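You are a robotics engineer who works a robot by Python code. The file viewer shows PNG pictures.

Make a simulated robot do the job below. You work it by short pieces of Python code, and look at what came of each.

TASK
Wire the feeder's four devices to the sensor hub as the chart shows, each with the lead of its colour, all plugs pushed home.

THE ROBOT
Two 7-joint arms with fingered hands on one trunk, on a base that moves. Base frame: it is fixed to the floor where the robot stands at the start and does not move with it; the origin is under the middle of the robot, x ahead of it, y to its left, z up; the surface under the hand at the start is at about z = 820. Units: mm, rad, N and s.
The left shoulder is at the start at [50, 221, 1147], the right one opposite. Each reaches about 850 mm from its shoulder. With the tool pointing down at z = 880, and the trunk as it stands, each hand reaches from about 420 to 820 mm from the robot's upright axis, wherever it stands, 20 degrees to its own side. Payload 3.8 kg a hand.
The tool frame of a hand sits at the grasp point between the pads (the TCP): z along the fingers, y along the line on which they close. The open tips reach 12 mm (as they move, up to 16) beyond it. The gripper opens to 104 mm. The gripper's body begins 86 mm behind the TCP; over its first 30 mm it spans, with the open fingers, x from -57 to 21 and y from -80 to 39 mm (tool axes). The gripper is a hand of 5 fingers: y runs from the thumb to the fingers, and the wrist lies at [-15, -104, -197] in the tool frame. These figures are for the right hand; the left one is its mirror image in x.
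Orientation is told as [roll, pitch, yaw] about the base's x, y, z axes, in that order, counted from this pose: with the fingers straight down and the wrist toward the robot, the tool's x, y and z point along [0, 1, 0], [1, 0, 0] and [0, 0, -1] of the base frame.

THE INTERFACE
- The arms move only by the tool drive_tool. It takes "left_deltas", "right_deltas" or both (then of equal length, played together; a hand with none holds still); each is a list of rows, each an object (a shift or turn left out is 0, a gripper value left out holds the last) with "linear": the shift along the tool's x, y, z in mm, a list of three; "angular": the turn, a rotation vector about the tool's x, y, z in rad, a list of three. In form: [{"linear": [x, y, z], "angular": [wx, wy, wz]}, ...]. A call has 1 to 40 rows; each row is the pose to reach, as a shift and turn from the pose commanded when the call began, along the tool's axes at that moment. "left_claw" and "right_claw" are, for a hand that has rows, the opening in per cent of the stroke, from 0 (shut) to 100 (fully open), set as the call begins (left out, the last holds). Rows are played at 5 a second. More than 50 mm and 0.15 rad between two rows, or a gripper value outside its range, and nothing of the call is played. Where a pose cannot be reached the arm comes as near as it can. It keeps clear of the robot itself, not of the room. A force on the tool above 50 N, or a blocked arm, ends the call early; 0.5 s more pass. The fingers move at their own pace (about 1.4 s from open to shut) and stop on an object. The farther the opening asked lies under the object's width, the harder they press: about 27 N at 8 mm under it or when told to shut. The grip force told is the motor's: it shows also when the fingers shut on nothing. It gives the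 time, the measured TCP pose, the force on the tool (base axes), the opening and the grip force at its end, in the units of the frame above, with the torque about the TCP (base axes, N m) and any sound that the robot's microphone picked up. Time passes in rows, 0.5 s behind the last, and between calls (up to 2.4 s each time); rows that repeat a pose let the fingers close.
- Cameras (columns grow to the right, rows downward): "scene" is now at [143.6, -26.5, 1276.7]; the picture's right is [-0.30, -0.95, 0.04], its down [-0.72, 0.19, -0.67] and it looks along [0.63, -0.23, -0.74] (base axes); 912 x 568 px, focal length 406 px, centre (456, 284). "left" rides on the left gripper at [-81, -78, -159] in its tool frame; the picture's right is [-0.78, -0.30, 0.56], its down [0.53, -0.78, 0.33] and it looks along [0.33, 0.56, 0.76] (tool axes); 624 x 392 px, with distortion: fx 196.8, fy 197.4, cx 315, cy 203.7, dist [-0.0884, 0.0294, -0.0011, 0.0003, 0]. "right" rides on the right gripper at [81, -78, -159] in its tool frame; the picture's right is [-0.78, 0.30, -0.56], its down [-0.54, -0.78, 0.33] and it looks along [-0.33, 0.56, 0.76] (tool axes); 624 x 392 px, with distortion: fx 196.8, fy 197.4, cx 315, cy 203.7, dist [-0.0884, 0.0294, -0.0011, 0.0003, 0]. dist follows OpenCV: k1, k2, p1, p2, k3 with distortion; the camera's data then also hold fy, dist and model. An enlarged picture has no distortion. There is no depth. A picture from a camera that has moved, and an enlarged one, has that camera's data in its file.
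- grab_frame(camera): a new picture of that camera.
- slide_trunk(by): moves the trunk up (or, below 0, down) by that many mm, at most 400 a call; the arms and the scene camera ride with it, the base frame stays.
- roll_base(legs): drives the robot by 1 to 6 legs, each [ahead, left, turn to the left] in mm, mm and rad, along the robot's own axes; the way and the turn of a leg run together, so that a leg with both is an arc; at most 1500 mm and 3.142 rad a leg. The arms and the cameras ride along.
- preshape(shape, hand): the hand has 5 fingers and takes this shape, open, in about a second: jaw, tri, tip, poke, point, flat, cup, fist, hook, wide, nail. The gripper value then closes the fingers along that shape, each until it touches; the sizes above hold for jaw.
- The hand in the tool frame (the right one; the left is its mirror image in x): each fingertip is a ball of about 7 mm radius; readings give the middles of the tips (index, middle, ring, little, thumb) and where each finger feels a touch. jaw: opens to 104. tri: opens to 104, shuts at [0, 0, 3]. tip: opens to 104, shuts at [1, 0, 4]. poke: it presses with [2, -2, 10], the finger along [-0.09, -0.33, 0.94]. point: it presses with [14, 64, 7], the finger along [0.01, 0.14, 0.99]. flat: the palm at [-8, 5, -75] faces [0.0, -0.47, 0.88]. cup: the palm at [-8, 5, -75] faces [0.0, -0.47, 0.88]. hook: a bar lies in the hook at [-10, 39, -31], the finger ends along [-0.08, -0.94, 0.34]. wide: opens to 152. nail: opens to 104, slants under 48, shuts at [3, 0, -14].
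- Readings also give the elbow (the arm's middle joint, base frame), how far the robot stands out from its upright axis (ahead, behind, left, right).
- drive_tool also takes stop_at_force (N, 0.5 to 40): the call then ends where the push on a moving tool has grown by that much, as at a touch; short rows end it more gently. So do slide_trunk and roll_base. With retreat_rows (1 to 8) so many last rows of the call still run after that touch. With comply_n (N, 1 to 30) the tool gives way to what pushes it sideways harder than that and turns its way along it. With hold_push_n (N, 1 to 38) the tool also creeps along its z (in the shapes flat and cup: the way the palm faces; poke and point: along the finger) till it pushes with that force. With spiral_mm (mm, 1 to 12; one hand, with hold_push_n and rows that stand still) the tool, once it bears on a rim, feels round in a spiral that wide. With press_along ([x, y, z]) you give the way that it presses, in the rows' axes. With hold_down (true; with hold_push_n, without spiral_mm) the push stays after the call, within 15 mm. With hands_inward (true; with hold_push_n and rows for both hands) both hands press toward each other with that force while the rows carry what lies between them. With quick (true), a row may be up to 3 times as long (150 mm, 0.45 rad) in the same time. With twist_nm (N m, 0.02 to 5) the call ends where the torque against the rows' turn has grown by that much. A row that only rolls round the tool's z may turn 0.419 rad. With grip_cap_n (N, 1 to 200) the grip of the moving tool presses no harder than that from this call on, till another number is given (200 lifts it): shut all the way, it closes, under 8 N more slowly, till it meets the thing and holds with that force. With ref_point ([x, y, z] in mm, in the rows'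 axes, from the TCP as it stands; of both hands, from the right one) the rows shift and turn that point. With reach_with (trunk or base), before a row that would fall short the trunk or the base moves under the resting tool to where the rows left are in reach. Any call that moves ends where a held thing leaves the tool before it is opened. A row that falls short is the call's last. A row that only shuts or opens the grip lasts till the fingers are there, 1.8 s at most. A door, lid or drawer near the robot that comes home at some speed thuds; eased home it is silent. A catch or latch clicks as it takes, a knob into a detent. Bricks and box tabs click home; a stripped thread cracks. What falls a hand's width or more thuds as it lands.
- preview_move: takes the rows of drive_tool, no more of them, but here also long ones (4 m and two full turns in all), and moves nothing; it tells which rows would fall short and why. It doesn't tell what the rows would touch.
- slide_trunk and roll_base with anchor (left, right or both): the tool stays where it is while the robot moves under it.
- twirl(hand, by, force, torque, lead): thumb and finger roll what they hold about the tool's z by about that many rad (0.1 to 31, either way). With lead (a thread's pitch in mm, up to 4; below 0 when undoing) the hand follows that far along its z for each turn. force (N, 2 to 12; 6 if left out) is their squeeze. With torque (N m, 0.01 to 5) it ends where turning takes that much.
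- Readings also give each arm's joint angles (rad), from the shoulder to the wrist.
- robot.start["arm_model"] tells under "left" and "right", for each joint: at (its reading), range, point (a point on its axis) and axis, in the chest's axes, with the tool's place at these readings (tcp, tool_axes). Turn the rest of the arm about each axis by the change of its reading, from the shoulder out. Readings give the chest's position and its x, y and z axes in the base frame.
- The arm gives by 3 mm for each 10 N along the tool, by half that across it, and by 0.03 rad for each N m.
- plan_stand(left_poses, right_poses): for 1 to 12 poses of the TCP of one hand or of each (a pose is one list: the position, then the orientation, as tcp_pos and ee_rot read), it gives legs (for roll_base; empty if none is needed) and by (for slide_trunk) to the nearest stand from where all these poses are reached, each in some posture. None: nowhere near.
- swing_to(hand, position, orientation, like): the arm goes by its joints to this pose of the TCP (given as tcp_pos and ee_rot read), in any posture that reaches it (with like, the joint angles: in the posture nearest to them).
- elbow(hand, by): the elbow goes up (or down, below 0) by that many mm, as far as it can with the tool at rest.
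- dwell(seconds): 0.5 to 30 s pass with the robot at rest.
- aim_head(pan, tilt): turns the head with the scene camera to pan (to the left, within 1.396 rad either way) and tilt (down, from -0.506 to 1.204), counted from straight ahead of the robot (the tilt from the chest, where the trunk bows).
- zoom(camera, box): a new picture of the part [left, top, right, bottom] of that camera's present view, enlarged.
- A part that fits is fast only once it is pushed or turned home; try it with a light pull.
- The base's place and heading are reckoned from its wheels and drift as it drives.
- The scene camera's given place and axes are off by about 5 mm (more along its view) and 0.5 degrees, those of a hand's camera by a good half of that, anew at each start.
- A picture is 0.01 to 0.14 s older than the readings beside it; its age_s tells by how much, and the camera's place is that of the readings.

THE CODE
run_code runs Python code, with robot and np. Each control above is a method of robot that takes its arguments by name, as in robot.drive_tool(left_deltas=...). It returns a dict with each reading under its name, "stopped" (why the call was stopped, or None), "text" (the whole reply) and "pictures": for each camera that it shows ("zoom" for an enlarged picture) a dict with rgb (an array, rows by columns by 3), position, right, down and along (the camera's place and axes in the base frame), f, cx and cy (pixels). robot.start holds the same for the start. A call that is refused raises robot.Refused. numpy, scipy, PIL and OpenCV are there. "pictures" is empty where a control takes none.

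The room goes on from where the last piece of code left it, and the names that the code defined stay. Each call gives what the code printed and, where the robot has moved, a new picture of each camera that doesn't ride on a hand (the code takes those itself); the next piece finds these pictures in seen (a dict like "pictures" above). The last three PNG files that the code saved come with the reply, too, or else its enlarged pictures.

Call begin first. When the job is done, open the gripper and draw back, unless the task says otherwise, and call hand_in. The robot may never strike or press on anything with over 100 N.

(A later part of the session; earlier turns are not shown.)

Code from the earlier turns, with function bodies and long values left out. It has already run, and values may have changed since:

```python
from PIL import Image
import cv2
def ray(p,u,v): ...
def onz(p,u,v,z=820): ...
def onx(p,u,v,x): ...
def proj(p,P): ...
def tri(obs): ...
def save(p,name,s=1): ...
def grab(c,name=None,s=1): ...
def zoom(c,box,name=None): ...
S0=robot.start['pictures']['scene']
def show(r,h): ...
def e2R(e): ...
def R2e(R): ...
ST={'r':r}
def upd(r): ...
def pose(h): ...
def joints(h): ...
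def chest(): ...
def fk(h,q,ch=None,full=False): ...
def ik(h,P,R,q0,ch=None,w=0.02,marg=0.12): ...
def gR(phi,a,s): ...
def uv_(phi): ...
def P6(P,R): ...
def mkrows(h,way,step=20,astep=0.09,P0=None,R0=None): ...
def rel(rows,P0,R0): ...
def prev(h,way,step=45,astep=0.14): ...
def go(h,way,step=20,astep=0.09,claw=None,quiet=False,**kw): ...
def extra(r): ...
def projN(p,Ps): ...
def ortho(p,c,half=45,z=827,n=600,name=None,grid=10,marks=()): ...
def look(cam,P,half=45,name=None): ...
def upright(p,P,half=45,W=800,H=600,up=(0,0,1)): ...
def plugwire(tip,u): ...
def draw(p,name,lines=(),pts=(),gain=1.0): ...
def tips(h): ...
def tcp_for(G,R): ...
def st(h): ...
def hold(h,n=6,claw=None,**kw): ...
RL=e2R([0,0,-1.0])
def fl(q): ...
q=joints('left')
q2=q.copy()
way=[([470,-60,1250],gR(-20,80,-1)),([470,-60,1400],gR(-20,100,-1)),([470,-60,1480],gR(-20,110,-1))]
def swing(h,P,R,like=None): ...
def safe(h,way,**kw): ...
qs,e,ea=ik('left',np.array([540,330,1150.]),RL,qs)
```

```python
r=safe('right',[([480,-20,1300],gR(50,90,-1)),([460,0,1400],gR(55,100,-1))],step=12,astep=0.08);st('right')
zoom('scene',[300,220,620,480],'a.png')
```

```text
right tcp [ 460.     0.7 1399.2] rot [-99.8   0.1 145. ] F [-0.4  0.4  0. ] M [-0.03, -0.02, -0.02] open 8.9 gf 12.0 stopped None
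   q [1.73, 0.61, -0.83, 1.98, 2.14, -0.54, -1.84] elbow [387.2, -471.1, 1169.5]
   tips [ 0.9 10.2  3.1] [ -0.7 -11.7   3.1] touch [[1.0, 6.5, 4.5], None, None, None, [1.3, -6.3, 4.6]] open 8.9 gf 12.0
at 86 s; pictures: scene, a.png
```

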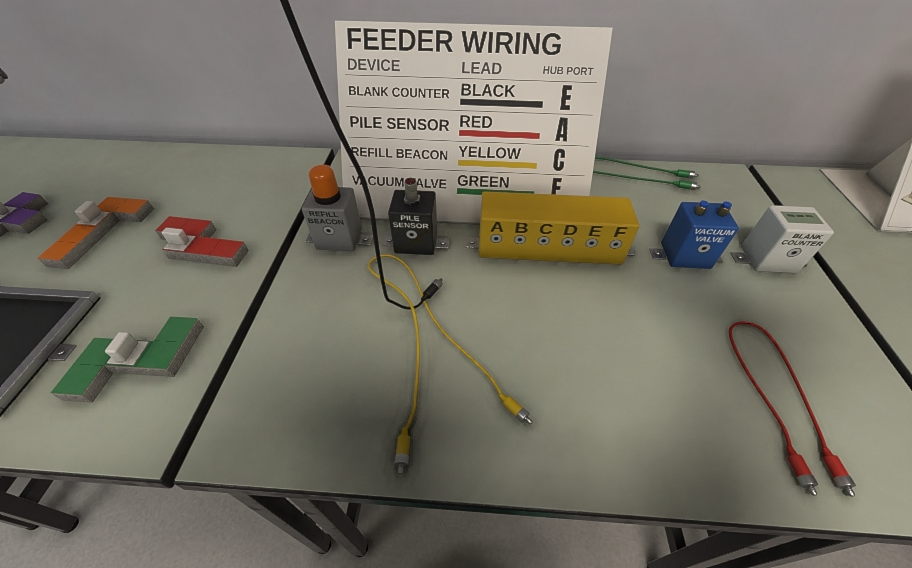

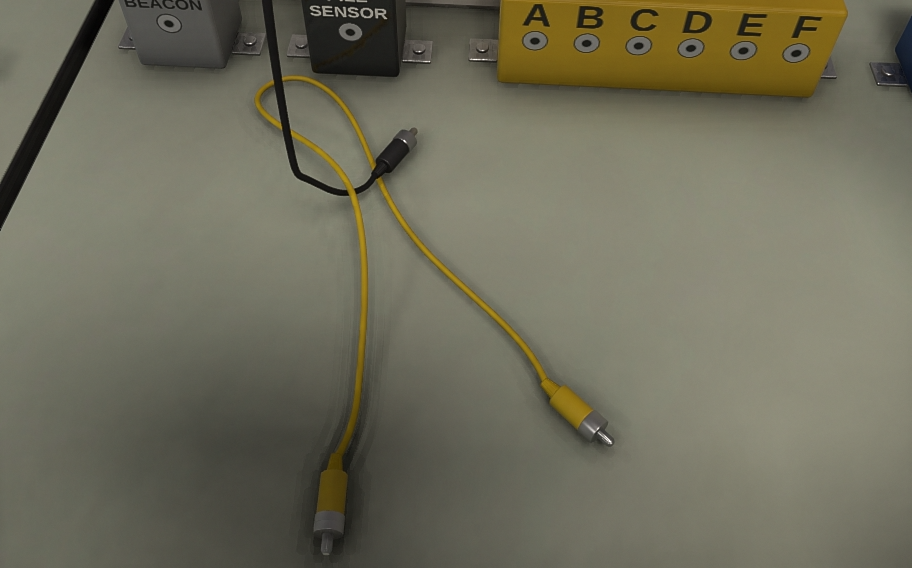

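```python
r=safe('right',[([520,20,1470],gR(55,105,-1))],step=8,astep=0.08);st('right')
zoom('scene',[300,220,620,480],'a.png')
```

```text
right tcp [ 521.1   19.4 1471.9] rot [-105.3    0.2  145.3] F [ 0.2  0.1 -1. ] M [0.02, 0.03, 0.02] open 8.9 gf 12.4 stopped None
   q [1.78, 0.36, -0.75, 1.61, 2.18, -0.67, -2.06] elbow [416.0, -402.9, 1187.2]
   tips [ 0.9 10.2  3.1] [  0.  -11.1   2.2] touch [[1.1, 6.8, 4.8], None, None, None, [0.4, -6.0, 3.8]] open 8.9 gf 12.4
at 90 s; pictures: scene, a.png
```

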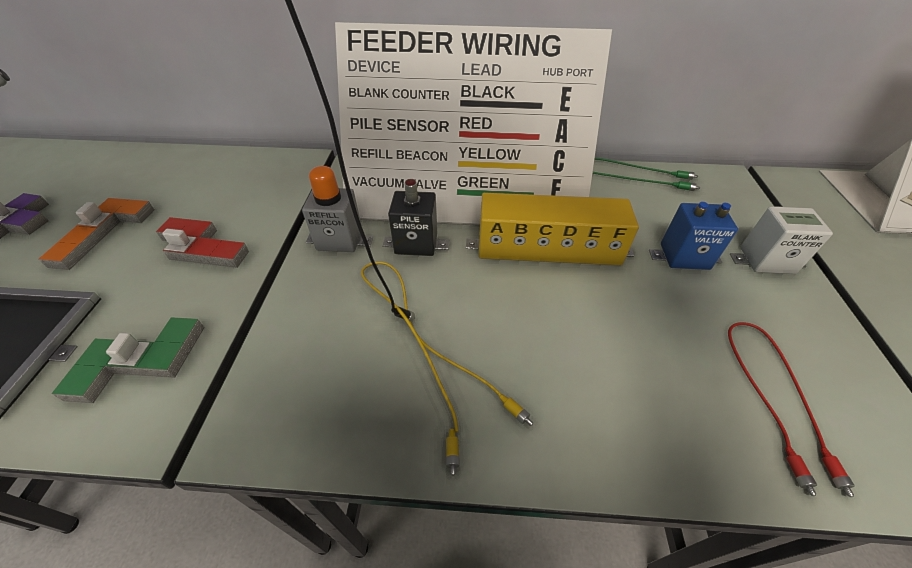

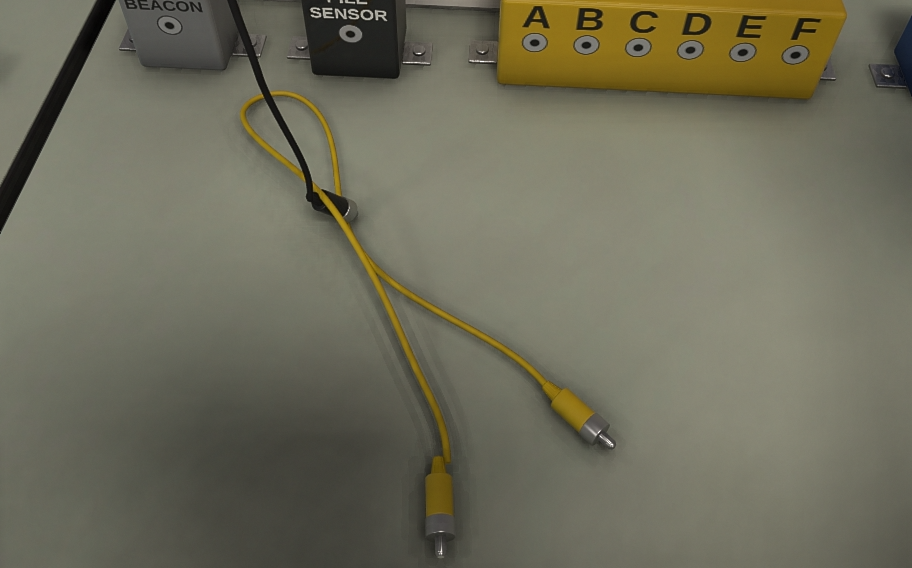

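```python
r=safe('right',[([530,30,1545],gR(55,110,-1))],step=6,astep=0.08);st('right')
zoom('scene',[300,200,620,480],'a.png')
```

```text
right tcp [ 527.7   32.4 1542. ] rot [-109.7   -0.1  144.6] F [-0.1  0.2 -0.5] M [-0.02, 0.02, 0.01] open 8.9 gf 12.4 stopped None
   q [1.91, 0.23, -0.72, 1.37, 2.19, -0.7, -2.12] elbow [416.4, -365.5, 1229.5]
   tips [ 0.9 10.2  3.1] [  0.  -11.1   2.2] touch [[0.9, 6.7, 5.3], None, None, None, [1.0, -6.4, 3.7]] open 8.9 gf 12.4
at 96 s; pictures: scene, a.png
```

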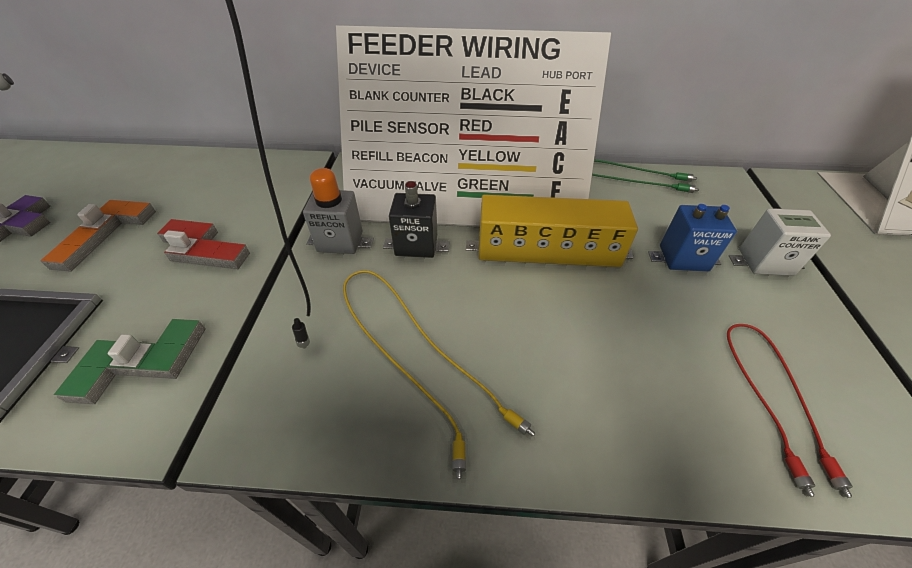

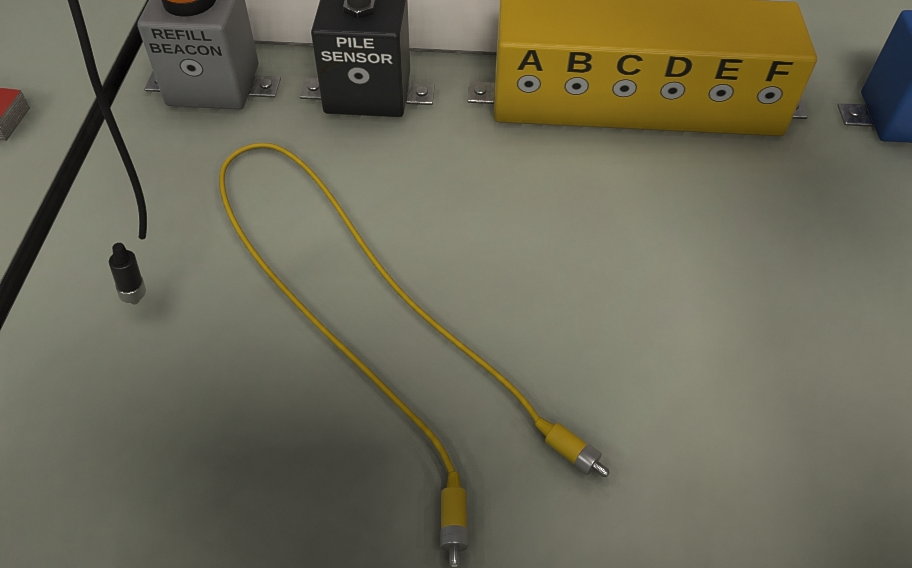

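```python
r=upd(robot.dwell(seconds=6))
zoom('scene',[220,200,540,480],'a.png')
grab('left','b.png',1.5)
```

```text
at 105 s; pictures: scene, a.png, b.png
```

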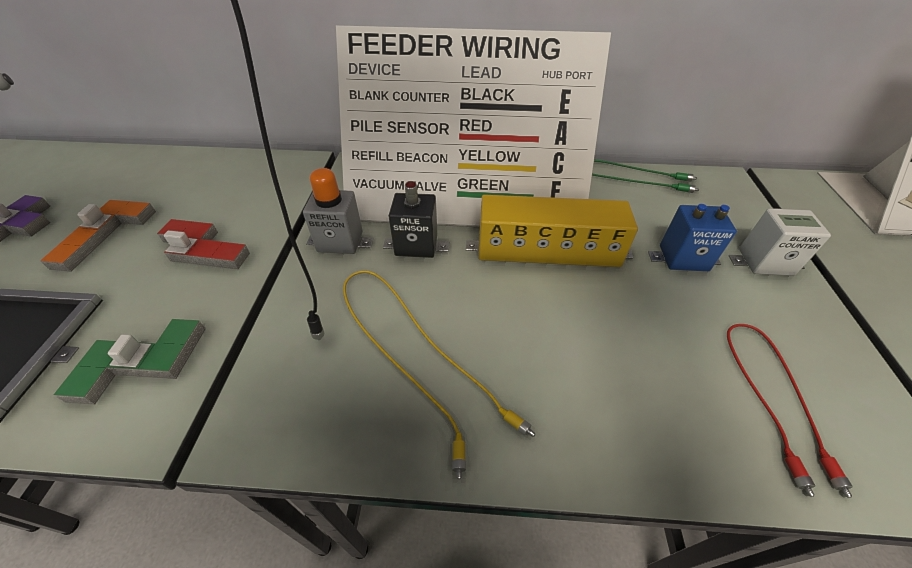

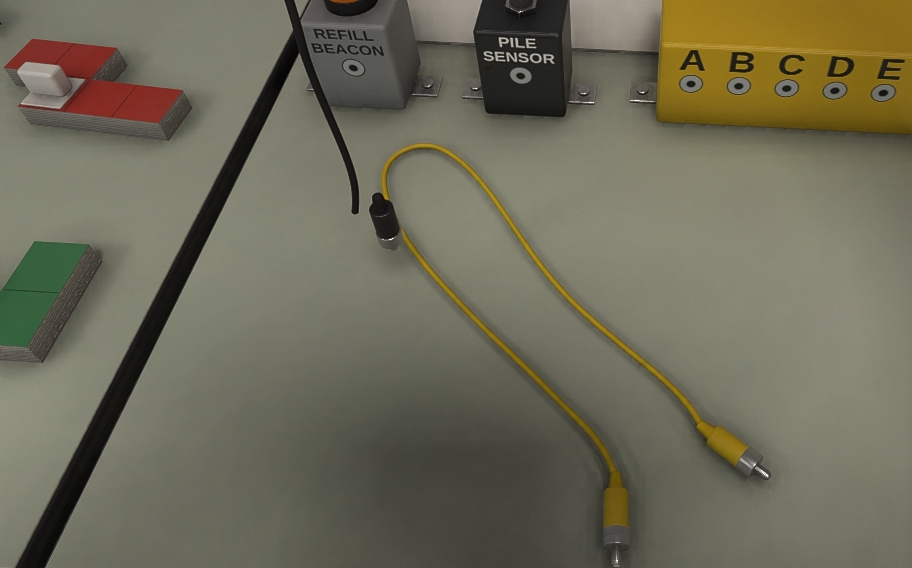

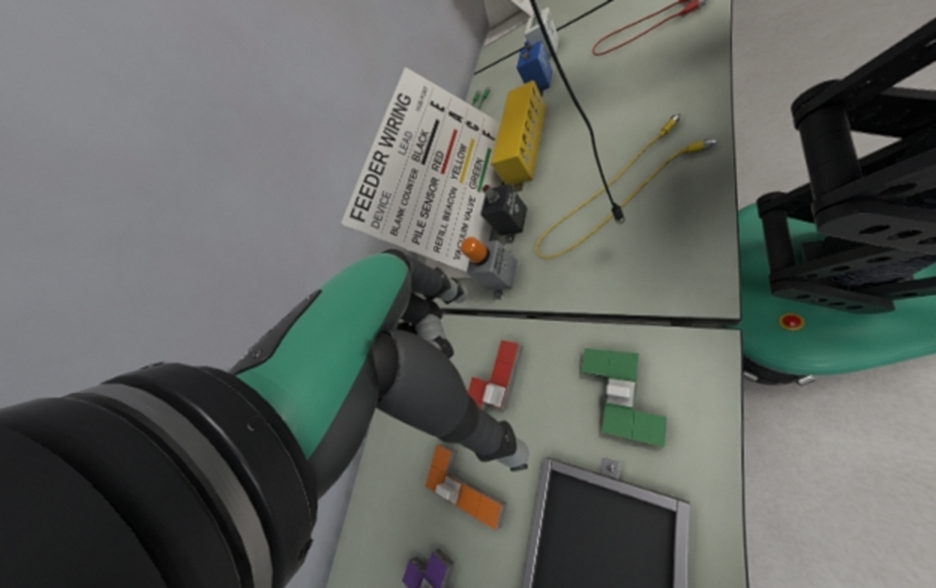

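```python
r=safe('right',[([540,20,1560],gR(55,110,-1)),([600,-370,1555],gR(40,105,-1))],step=10,astep=0.08);st('right')
r=upd(robot.aim_head(pan=-0.3,tilt=0.7))
r=upd(robot.dwell(seconds=5))
print(prev('right',[([590,-370,1500],gR(40,100,-1)),([540,-370,1440],gR(45,95,-1)),([440,-360,1320],gR(60,85,-1)),([430,-300,1200],gR(60,70,-1))]))
```

```text
!! short 27.5 0.027 stopped in row 29 (right hand): the held thing left the tool; the commanded pose is now the measured one
right tcp [ 579.6 -215.8 1556.5] rot [-107.    -0.2  136.4] F [-0.2 -0.7  0.2] M [0.01, 0.0, -0.01] open 0.2 gf 5.6 stopped stopped in row 29 (right hand): the held thing left the tool; the commanded pose is now the measured one
   q [1.9, 0.6, -0.52, 1.23, 2.33, -1.12, -2.16] elbow [374.3, -472.8, 1221.5]
   tips [1.3 6.2 4.2] [ 0.1 -7.5  2.9] touch None open 0.2 gf 5.6
every row is in reach
right fingertips at the last pose, as now bent (base frame): [[439.0, -309.0, 1197.0], [405.0, -345.0, 1229.0], [408.0, -348.0, 1247.0], [409.0, -348.0, 1259.0], [422.0, -296.0, 1208.0]]
at 119 s; pictures: scene
```

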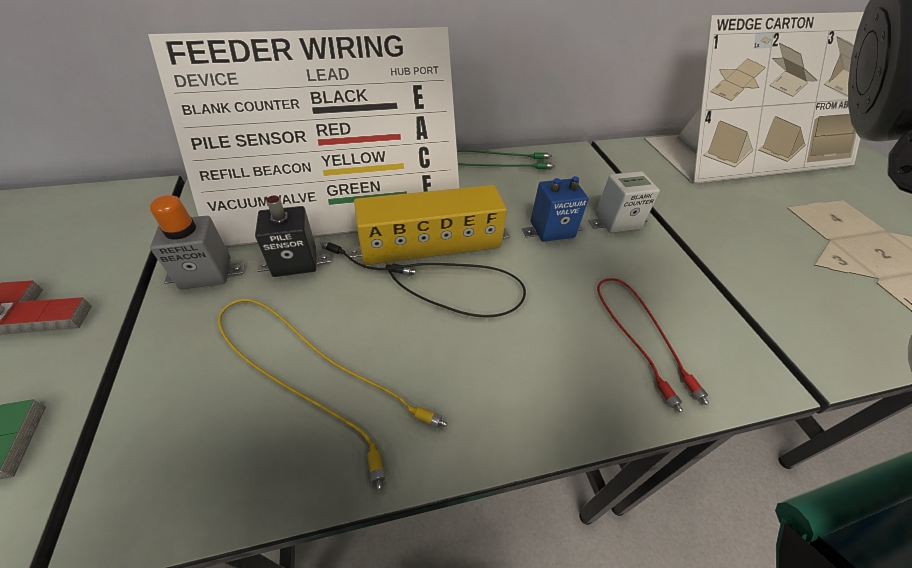

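```python
r=safe('right',[([560,-300,1250],gR(30,60,-1))],step=25,astep=0.1,claw=28)
Za=look('scene',[690,-150,827],70,'a.png')
Zc=look('scene',[640,-230,827],120,'b.png')
ortho(Za,[690,-150],90,n=800,name='c.png',grid=20)
```

```text
right tcp [ 560.1 -300.1 1252.2] rot [-60.   -0.2 119.9] F [-0.1  0.6  0.4] M [-0.03, 0.04, -0.01] open 29.2 gf 0.2 stopped None
   q [1.49, 1.24, -0.65, 1.83, 2.31, -1.26, -1.73] elbow [249.7, -589.3, 1149.6]
at 122 s; pictures: scene, a.png, b.png, c.png
```

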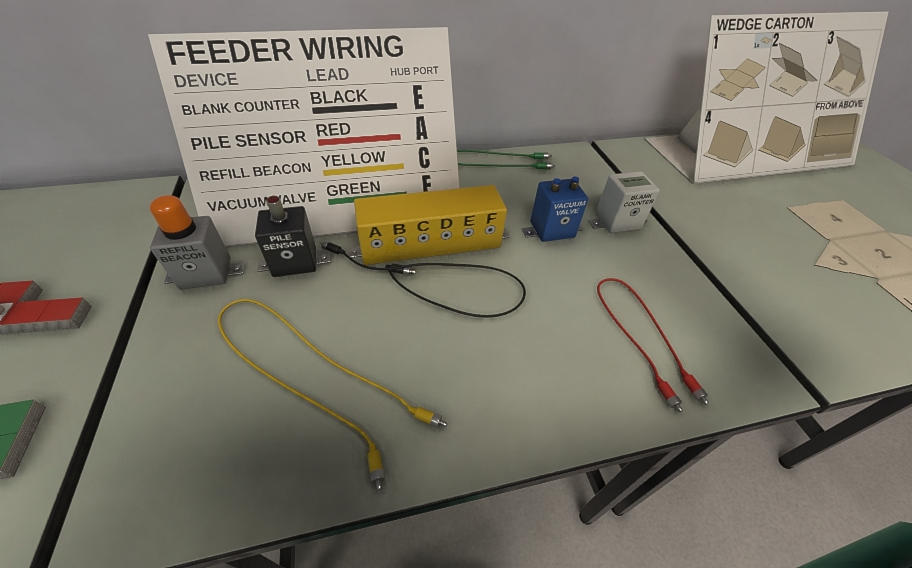

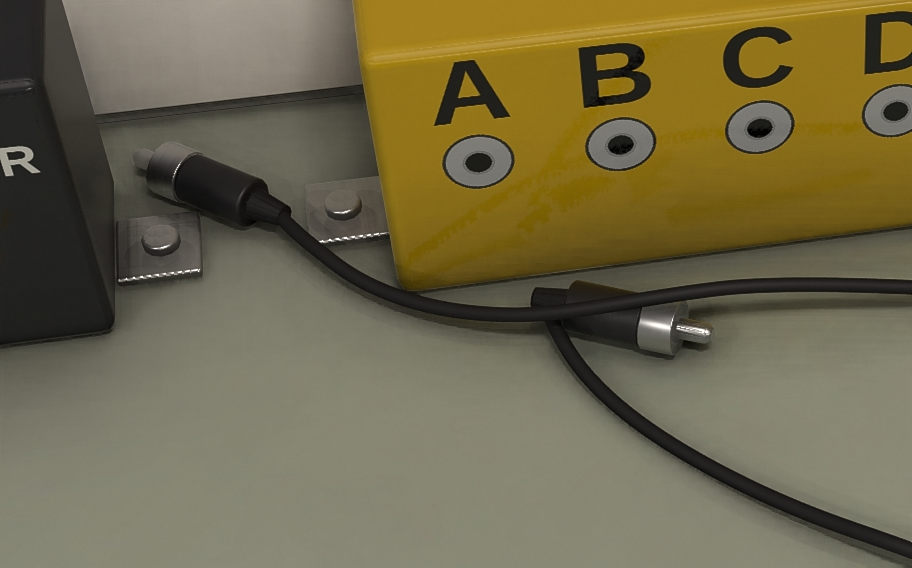

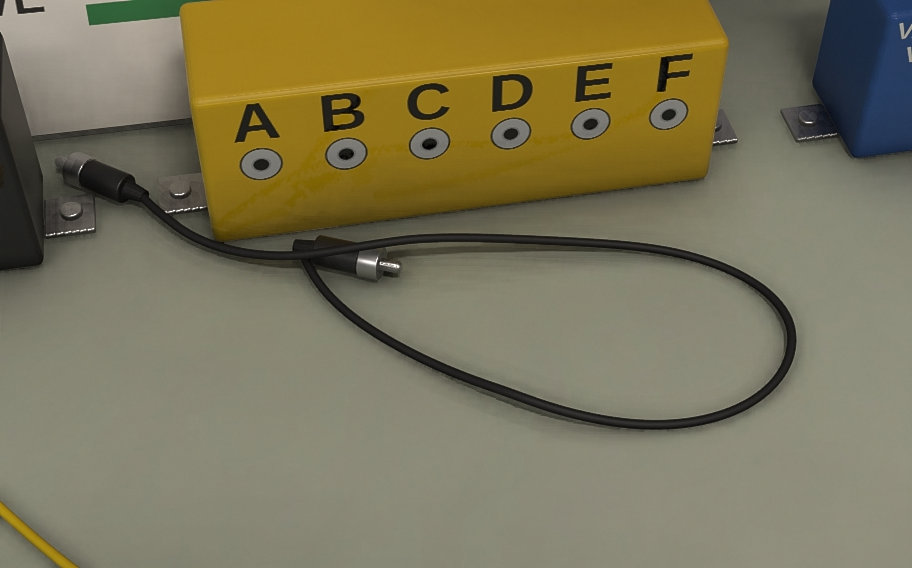

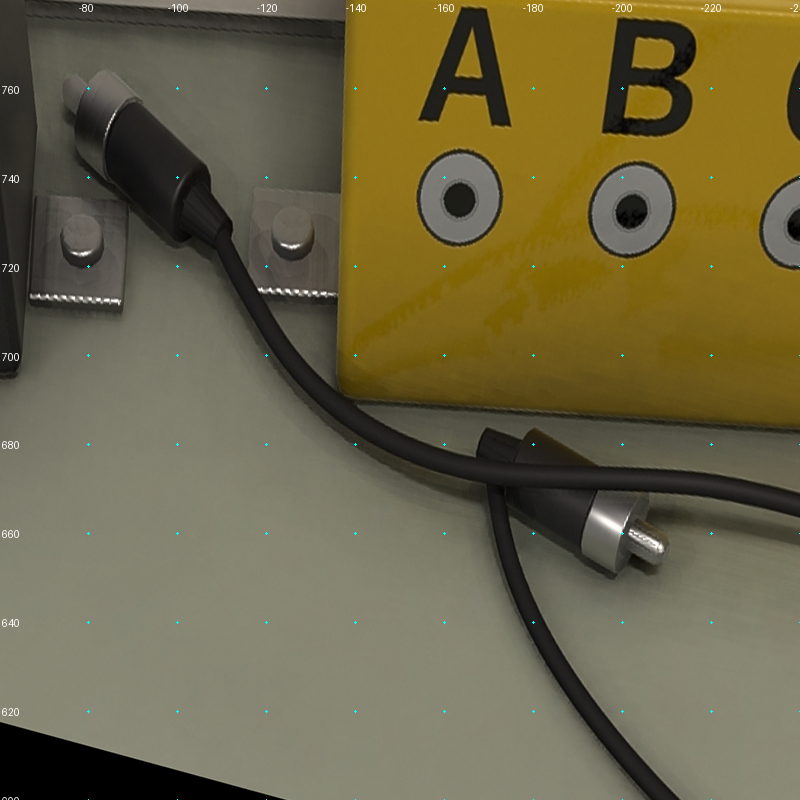

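```python
print([onz(Zc,u_,v_,822) for u_,v_ in [(790,340),(660,426),(500,390),(380,340),(620,245)]])
Rd=gR(0,30,-1)
r=safe('right',[([595,-290,950],Rd)],step=25,astep=0.1,claw=3)
if r['right_elbow'][2]<1020: r=upd(robot.elbow(hand='right',by=80))
r=go('right',[([595,-290,845],Rd)],step=15)
r=go('right',[([595,-290,822],Rd)],step=1.5,stop_at_force=2);st('right')
grab('right','a.png',1.5)
```

```text
[array([ 577.6, -358.1,  822. ]), array([ 549.3, -289.5,  822. ]), array([ 583.5, -233.3,  822. ]), array([ 622.1, -192.7,  822. ]), array([ 648.9, -307.1,  822. ])]
right tcp [ 597.  -287.6  948.4] rot [-30.    0.3  90.4] F [ 0.6  0.6 -0.8] M [0.01, -0.01, 0.0] open 4.1 gf 0.0 stopped None
   q [1.2, 1.24, -1.07, 2.01, 1.68, -0.88, -1.11] elbow [246.1, -585.0, 1106.9]
right tcp [ 594.1 -291.   843.6] rot [-30.1  -0.3  89.8] F [ 0.8 -0.1 -0.5] M [0.0, 0.04, 0.0] open 4.1 gf 0.0 stopped None
!! short 9.8 0.007 stopped in row 11 (right hand): the force on the tool changed by as much as was asked; the commanded pose now lies on the row's line, as far along as the tool got
right tcp [ 594.2 -289.9  831.8] rot [-30.1  -0.3  89.7] F [0.1 0.1 2.2] M [0.02, 0.01, 0.0] open 4.1 gf 0.1 stopped stopped in row 11 (right hand): the force on the tool changed by as much as was asked; the commanded pose now lies on the row's line, as far along as the tool got
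   tips [1.1 8.5 3.6] [ -0.3 -10.2   3.6] touch [[4.0, 10.6, 12.2], None, None, None, None] open 4.1 gf 0.1
at 130 s; pictures: scene, a.png
```

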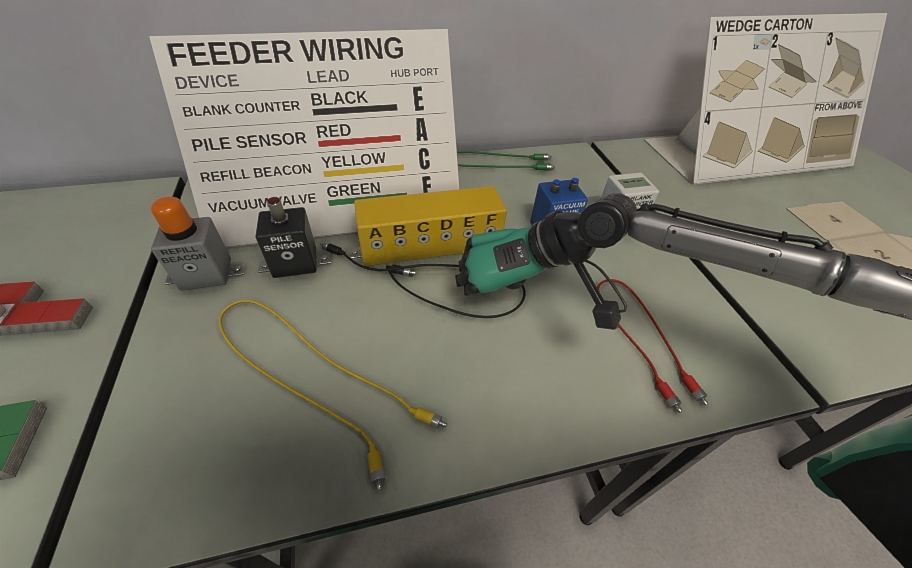

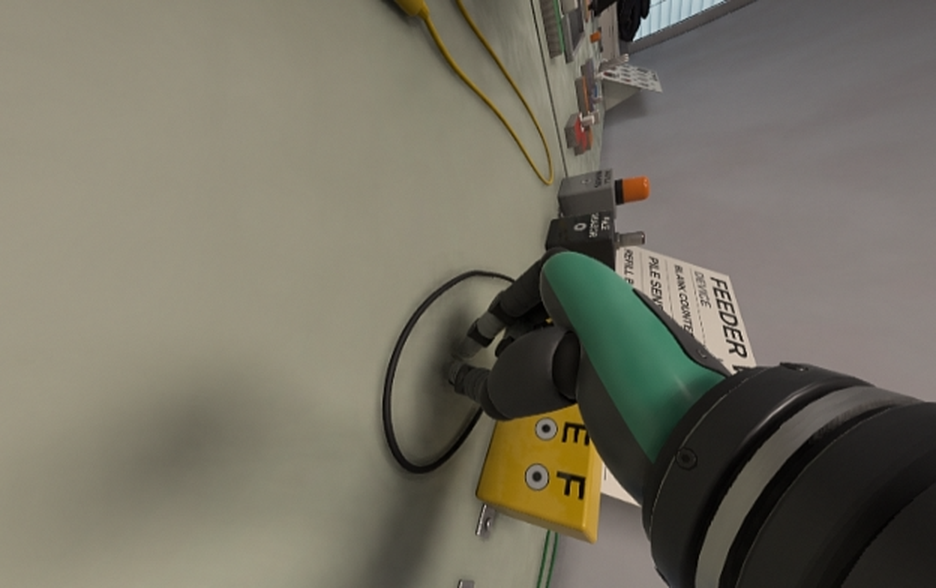

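```python
P,R=pose('right');zt=P[2]
r=safe('right',[([470,-300,zt],Rd)],step=5,stop_at_force=10);st('right')
grab('right','a.png',1.5)
```

```text
right tcp [ 470.6 -302.4  832.6] rot [-30.1   0.2  90.2] F [-0.1  0.7  0.5] M [0.03, 0.0, -0.04] open 3.9 gf 0.0 stopped None
   q [0.83, 1.58, -1.2, 2.34, 1.47, -0.42, -1.12] elbow [160.7, -611.7, 1136.5]
   tips [0.7 8.4 4. ] [ -0.3 -10.2   3.6] touch None open 3.9 gf 0.0
at 136 s; pictures: scene, a.png
```

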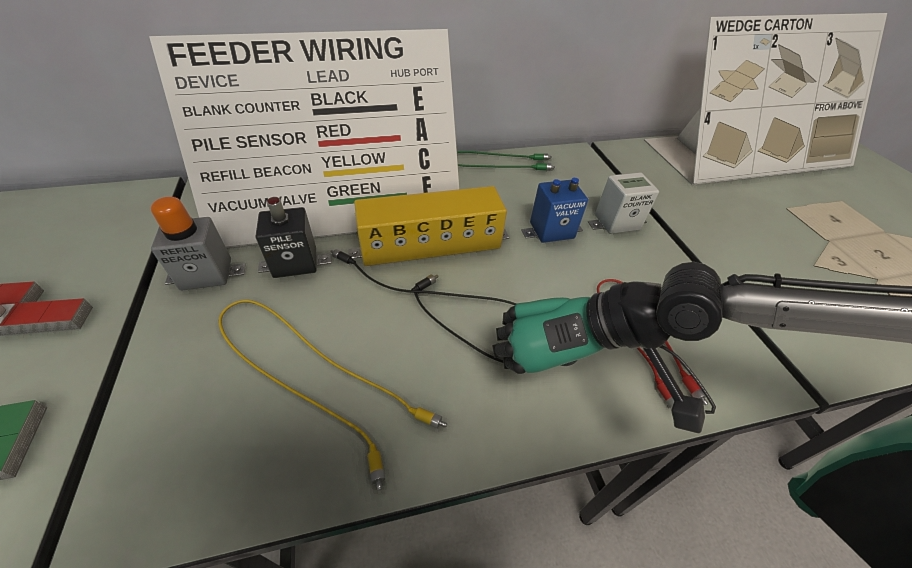

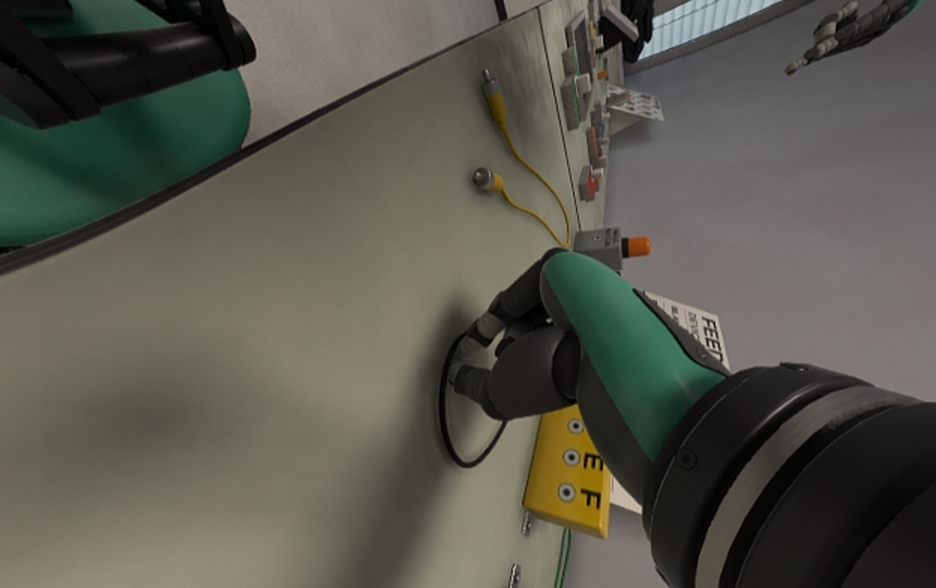

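```python
Rd2=gR(15,30,-1)
r=safe('right',[([385,-335,zt],Rd2)],step=5,stop_at_force=10);st('right')
r=safe('right',[([395,-330,zt+1],Rd2),([420,-330,900],Rd2),([520,-420,1080],gR(20,40,-1))],step=15)
Zc=look('scene',[560,-230,827],160,'b.png')
```

```text
right tcp [ 383.4 -333.6  833.3] rot [-30.    0.1 104.9] F [0.7 0.8 1.6] M [0.06, -0.01, 0.02] open 4.5 gf 0.1 stopped None
   q [0.88, 1.87, -1.39, 2.43, 2.2, -0.48, -2.1] elbow [102.3, -609.3, 1196.5]
   tips [0.5 8.3 4.6] [ -0.3 -10.2   3.6] touch [[4.3, 10.2, 12.9], None, None, None, None] open 4.5 gf 0.1
right tcp [ 522.2 -421.1 1078.5] rot [-39.6  -0.1 109.9] F [ 0.5 -0.3  0. ] M [0.02, 0.05, 0.0] open 4.5 gf 0.1 stopped None
   q [1.22, 1.7, -0.86, 1.92, 2.46, -1.23, -1.96] elbow [133.6, -610.7, 1174.2]
at 147 s; pictures: scene, b.png
```

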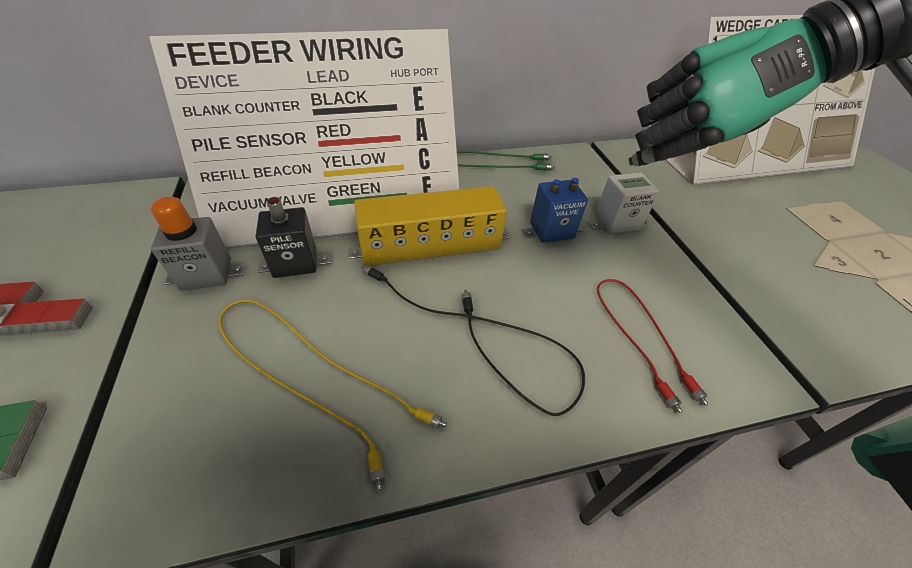

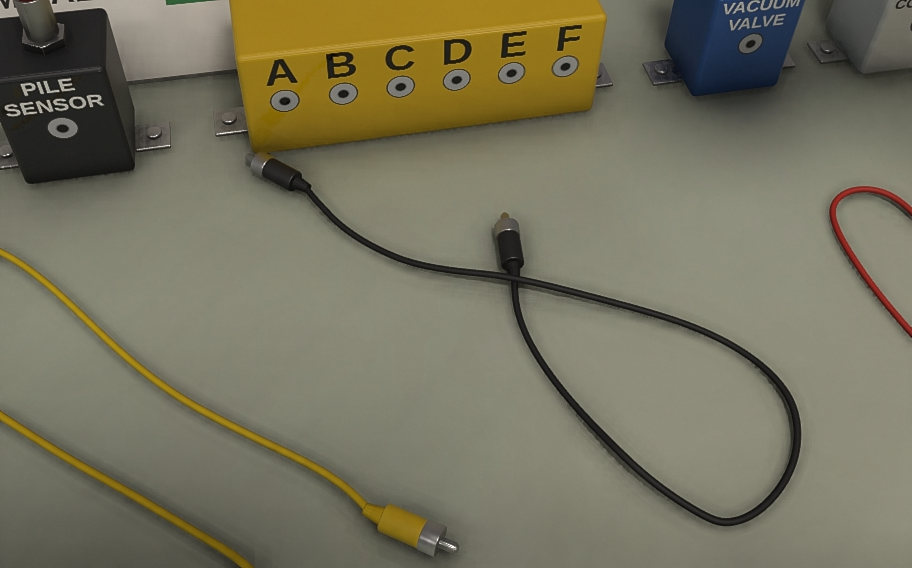

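```python
PHI=-3.3;U=uv_(PHI);V=np.array([-U[1],U[0],0]);K=np.array([0,0,1.])
hubc=np.array([687.3,-249,865.3])
PORT={k:hubc+V*(90-36*i) for i,k in enumerate('ABCDEF')}
def onface(p,u_,v_,P0=hubc):
    o,d=ray(p,u_,v_);return o+d*((P0-o)@U)/(d@U)
PORT['pile']=onface(S0,346.5,208);PORT['beacon']=onface(S0,262.5,216.5);PORT['valve']=onface(S0,589.5,180.5);PORT['counter']=onface(S0,651,174)
for k in ['pile','beacon','valve','counter']: print(k,PORT[k]);PORT[k][2]=865.3
def faceimg(p,P,half=18,s=8):
    n=int(2*half*s)+1;ii,jj=np.mgrid[0:n,0:n]
    Ps=P+((half-jj/s)[...,None]*V+(half-ii/s)[...,None]*K)
    m=projN(p,Ps).astype(np.float32)
    H,W=p['rgb'].shape[:2]
    return cv2.remap(p['rgb'],m[...,0],m[...,1],cv2.INTER_CUBIC),Ps
def findport(p,P,half=18,s=8):
    im,Ps=faceimg(p,P,half,s);g=im.min(2).astype(np.float32)
    n=int(8*s);ii,jj=np.mgrid[-n:n+1,-n:n+1];rr=np.hypot(ii,jj)/s
    T=np.clip((rr-3.1)*3+0.5,0,1).astype(np.float32);M=(rr<7.6).astype(np.float32)
    c=cv2.matchTemplate(g,T,cv2.TM_CCOEFF_NORMED,mask=M);c[~np.isfinite(c)]=0;c[c>1.001]=0
    i,j=np.unravel_index(c.argmax(),c.shape)
    return Ps[i+n,j+n],float(c[i,j]),im
OBS=[]
def observe(cam,names):
    out=[];full=grab(cam);H,W=full['rgb'].shape[:2]
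    for k in names:
        if (PORT[k]-full['position'])@full['along']<30: continue
        uv=proj(full,PORT[k])
        if not(15<uv[0]<W-15 and 15<uv[1]<H-15): continue
        p=look(cam,PORT[k],25);X,c,im=findport(p,PORT[k])
        if c>0.85:
            uv=projN(p,X);OBS.append(dict(cam=cam,k=k,p={a:b for a,b in p.items() if a!='rgb'},uv=uv));out.append((k,round(float((X-PORT[k])@V),1),round(float((X-PORT[k])[2]),1)))
    print(cam,out)
ALL=list(PORT)
for c in ['scene','right','left']: observe(c,ALL)
p=look('scene',PORT['C'],25);X,c,im=findport(p,PORT['C']);print(c);Image.fromarray(im).save('a.png')
```

```text
pile [699.7 -33.3 865.7]
beacon [707.1  93.9 867.7]
valve [ 674.7 -467.2  865.2]
counter [ 667.3 -595.9  864. ]
scene [('A', -0.9, -0.1), ('B', -0.4, -0.4), ('C', 0.0, -0.9), ('D', 0.5, -1.1), ('E', 0.8, -1.5), ('F', 1.0, -2.0), ('pile', 1.1, 1.2), ('beacon', 1.0, 2.5), ('valve', 0.3, -3.2), ('counter', -0.8, -4.6)]
right [('A', 2.4, 0.6), ('B', 2.5, 0.5), ('C', 2.7, 0.4), ('D', 2.9, 0.0), ('E', 2.9, -0.1), ('F', 3.0, -0.5), ('pile', 5.5, 1.5), ('beacon', 6.5, 2.4), ('valve', 1.3, -1.2)]
left [('A', -2.4, -3.4), ('B', -3.0, -3.6), ('C', -3.0, -3.5), ('D', -3.5, -3.5), ('E', -4.0, -3.8), ('F', -4.2, -3.5), ('pile', 2.7, -3.1), ('beacon', 5.7, -3.2), ('valve', -7.7, -4.1)]
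0.9723698496818542
at 147 s; pictures: a.png
```

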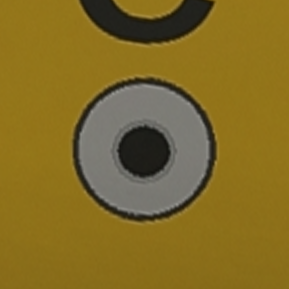

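```python
for P,R in [([590,-480,950],gR(-10,38,-1)),([590,-400,960],gR(20,15,-1)),([600,-260,940],gR(-20,38,-1)),([590,-200,980],gR(30,45,-1)),([600,0,960],gR(-10,38,-1)),([560,-150,1000],gR(0,10,-1)),([500,-420,1080],gR(10,40,-1))]:
    t=prev('right',[(P,R)])
    if not t.startswith('every'): print('skip',t[:100]);continue
    go('right',[(P,R)],step=25,astep=0.1,quiet=True);upd(robot.dwell(seconds=0.5));observe('right',ALL)
for pan,tilt in [(0.2,0.5),(-0.7,0.8),(-0.1,0.9),(-0.3,0.7)]:
    upd(robot.aim_head(pan=pan,tilt=tilt));upd(robot.dwell(seconds=0.5));observe('scene',ALL)
print(fl(joints('left')))
```

```text
right [('A', 5.1, 0.0), ('B', 5.0, 0.0), ('C', 5.1, -0.4), ('D', 4.8, -0.4), ('E', 4.6, -0.6), ('F', 4.5, -0.8), ('pile', 9.0, 0.5), ('beacon', 10.0, 1.1), ('valve', 1.5, -1.4), ('counter', -1.6, -1.9)]
right [('valve', 1.4, -0.2)]
right [('A', 4.0, 0.5), ('B', 3.9, 0.5), ('C', 3.8, 0.2), ('D', 3.5, 0.2), ('E', 3.1, 0.1), ('F', 2.9, 0.1), ('pile', 8.1, 0.9), ('beacon', 10.0, 1.1)]
right [('A', 2.7, 0.4), ('B', 2.6, 0.2), ('C', 2.5, -0.1), ('D', 2.3, -0.4), ('E', 2.1, -0.8), ('pile', 6.5, 1.4), ('beacon', 7.9, 2.6)]
right [('A', 2.0, 0.1), ('pile', 6.7, 0.4), ('beacon', 9.9, 0.9)]
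right [('A', 4.0, 0.2), ('B', 4.0, 0.1), ('C', 3.8, -0.4), ('D', 3.5, -0.5)]
right [('A', 5.4, 1.9), ('B', 5.4, 1.6), ('C', 5.5, 1.5), ('D', 5.4, 1.2), ('E', 5.4, 1.0), ('F', 5.4, 0.6), ('pile', 8.6, 3.0), ('beacon', 10.0, 3.8), ('valve', 3.4, -0.4)]
scene [('A', 4.9, 1.4), ('B', 5.4, 1.1), ('C', 5.9, 0.8), ('D', 6.3, 0.4), ('E', 6.6, 0.1), ('F', 6.9, -0.4), ('pile', 6.7, 2.8), ('beacon', 6.6, 4.0), ('valve', 6.3, -1.6)]
scene [('A', -4.4, -1.9), ('B', -4.0, -2.1), ('C', -3.8, -2.5), ('D', -3.5, -2.8), ('E', -3.2, -3.1), ('F', -3.1, -3.6), ('pile', -2.0, -0.5), ('valve', -4.4, -4.9), ('counter', -6.0, -6.1)]
scene [('A', 0.4, -3.6), ('B', 0.6, -3.9), ('C', 1.0, -4.2), ('D', 1.3, -4.5), ('E', 1.4, -4.9), ('F', 1.5, -5.2), ('pile', 2.7, -2.5), ('beacon', 3.1, -1.2), ('valve', 0.1, -6.5), ('counter', -1.5, -7.6)]
scene [('A', -0.9, -0.2), ('B', -0.4, -0.5), ('C', 0.0, -0.9), ('D', 0.4, -1.2), ('E', 0.8, -1.6), ('F', 1.0, -2.0), ('pile', 1.0, 1.1), ('beacon', 0.9, 2.5), ('valve', 0.3, -3.2), ('counter', -0.9, -4.6)]
[1.53, 1.32, -0.74, 1.42, 1.94, -1.78, -0.76]
at 173 s; pictures: scene, 451_zoom.png, 453_zoom.png, 455_zoom.png
```

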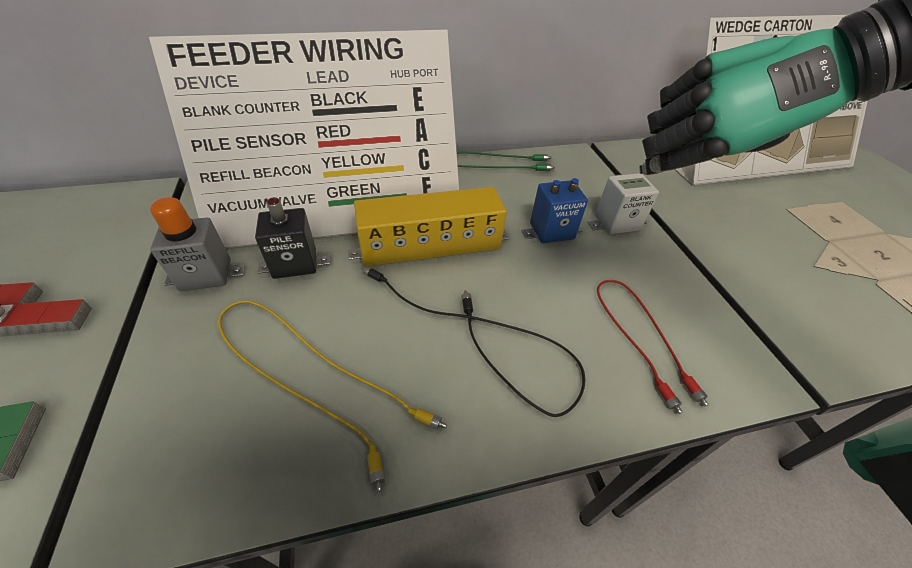

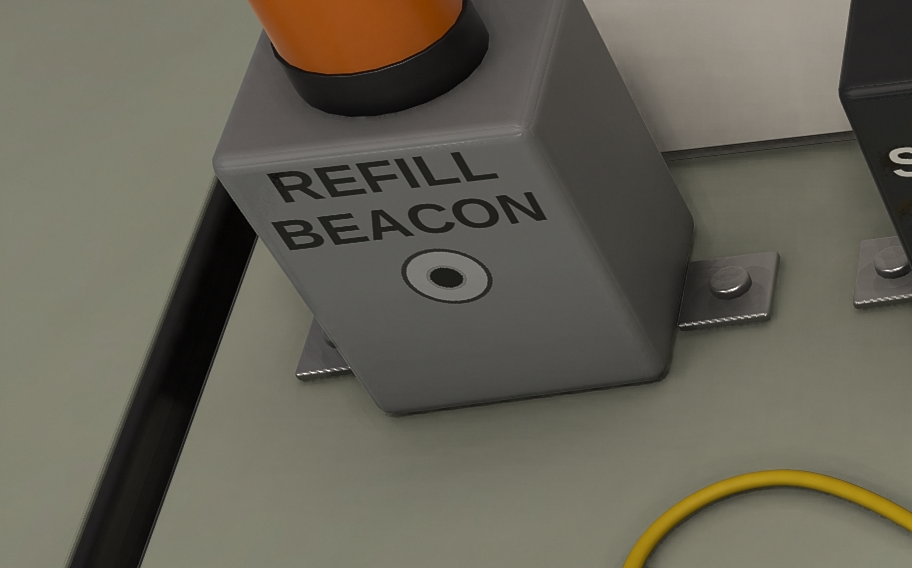

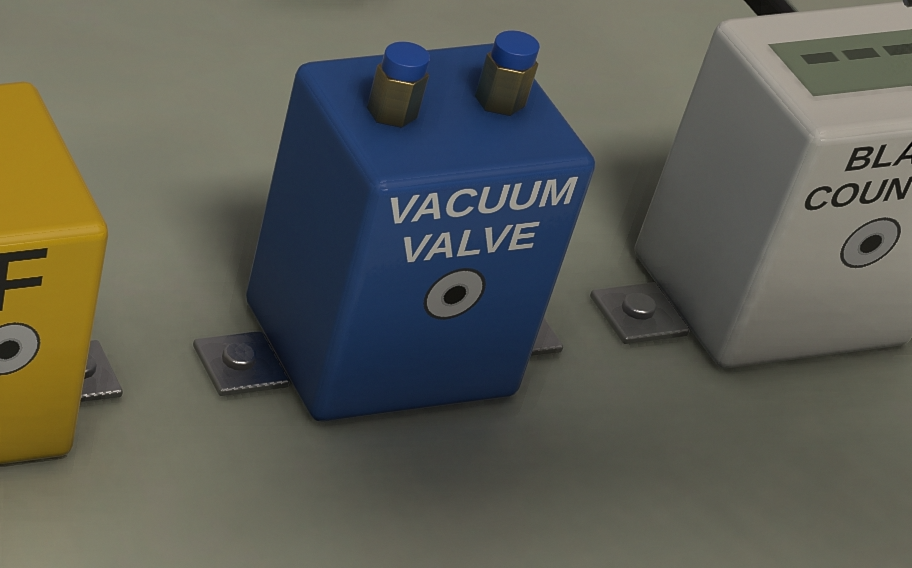

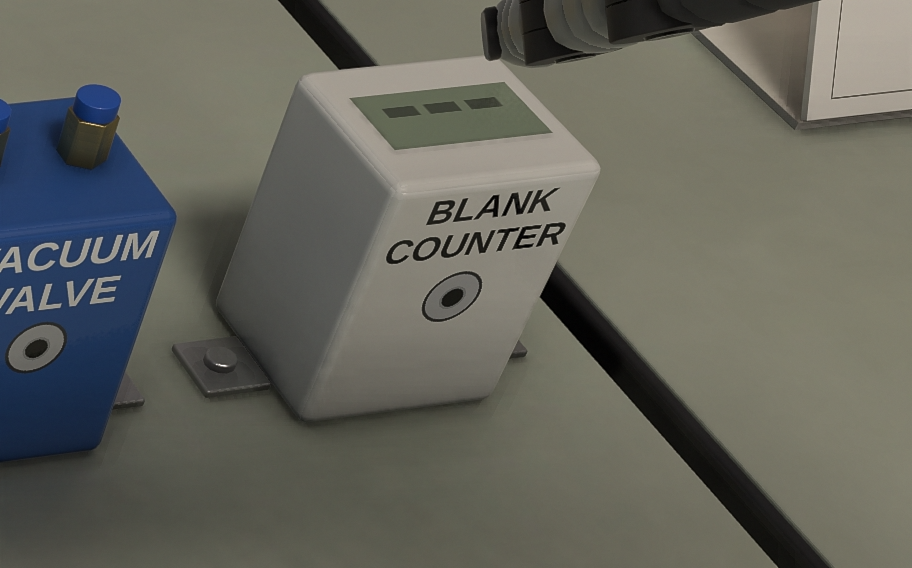

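```python
for P,R in [([580,120,1030],gR(-20,25,1)),([590,60,970],gR(0,38,1)),([590,-40,950],gR(-50,40,1)),([600,-140,960],gR(-10,38,1)),([600,-160,1020],gR(-60,10,1)),([620,-100,1100],e2R([0,0,-0.3])),([540,100,1100],gR(-40,20,1))]:
    t=prev('left',[(P,R)])
    if not t.startswith('every'): print('skip',t[:140]);continue
    go('left',[(P,R)],step=25,astep=0.1,quiet=True,claw=28);upd(robot.dwell(seconds=0.5));observe('left',ALL);print(fl(joints('left')),ST['r']['left_elbow'])
```

```text
left [('D', -2.6, -2.6), ('E', -2.7, -2.2), ('F', -4.1, -2.5), ('pile', 4.6, -3.0), ('beacon', 8.5, -3.1), ('valve', -7.7, -2.1)]
[1.22, 1.13, -0.79, 1.78, 2.0, -1.41, -1.46] [275.3, 378.7, 1100.4]
left [('A', 0.4, -3.0), ('B', 0.1, -2.9), ('C', -0.4, -2.9), ('D', -0.4, -2.6), ('E', -1.0, -2.8), ('F', -1.4, -2.8), ('pile', 5.1, -3.4), ('beacon', 8.4, -3.5), ('valve', -4.1, -2.4), ('counter', -7.1, -2.0)]
[1.07, 1.23, -0.92, 2.15, 1.45, -0.82, -0.96] [242.3, 389.4, 1089.4]
left [('A', -1.4, -5.1), ('E', -5.1, -5.1), ('F', -6.4, -5.2), ('pile', 5.1, -5.2)]
[1.15, 0.77, -0.94, 1.68, 1.96, -1.3, -1.97] [336.7, 310.6, 1045.8]
left [('A', 2.4, -5.9), ('B', 1.8, -5.9), ('C', 1.1, -5.9), ('D', 0.5, -6.0), ('E', -0.1, -6.0), ('F', -1.0, -6.1), ('pile', 8.0, -5.6), ('valve', -5.4, -6.4), ('counter', -10.0, -6.9)]
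[1.26, 0.62, -1.15, 1.94, 1.14, -0.94, -0.75] [371.0, 268.8, 1046.8]
left [('A', 2.9, -5.0), ('B', 2.6, -4.6), ('C', 1.9, -5.2), ('D', 1.5, -5.0), ('E', 0.9, -5.2), ('pile', 7.9, -4.2)]
[1.61, 0.04, -1.11, 0.88, 1.88, -1.82, -1.72] [430.7, 109.8, 1134.9]
left [('A', 2.5, -5.8), ('B', 2.1, -5.9), ('C', 1.8, -6.6), ('D', 1.3, -6.9), ('E', 0.8, -7.1), ('F', 0.1, -7.9), ('beacon', 10.0, -2.0), ('valve', -3.7, -9.5)]
[1.82, 0.48, -1.28, 1.71, 1.21, -1.5, 0.9] [406.3, 231.7, 1189.4]
left [('B', 2.0, -3.2), ('pile', 6.9, -3.5), ('beacon', 9.9, -3.4)]
[1.5, 1.0, -0.88, 1.67, 2.18, -1.75, -1.52] [312.8, 356.9, 1132.5]
at 197 s; pictures: scene, 614_zoom.png, 616_zoom.png, 618_zoom.png
```

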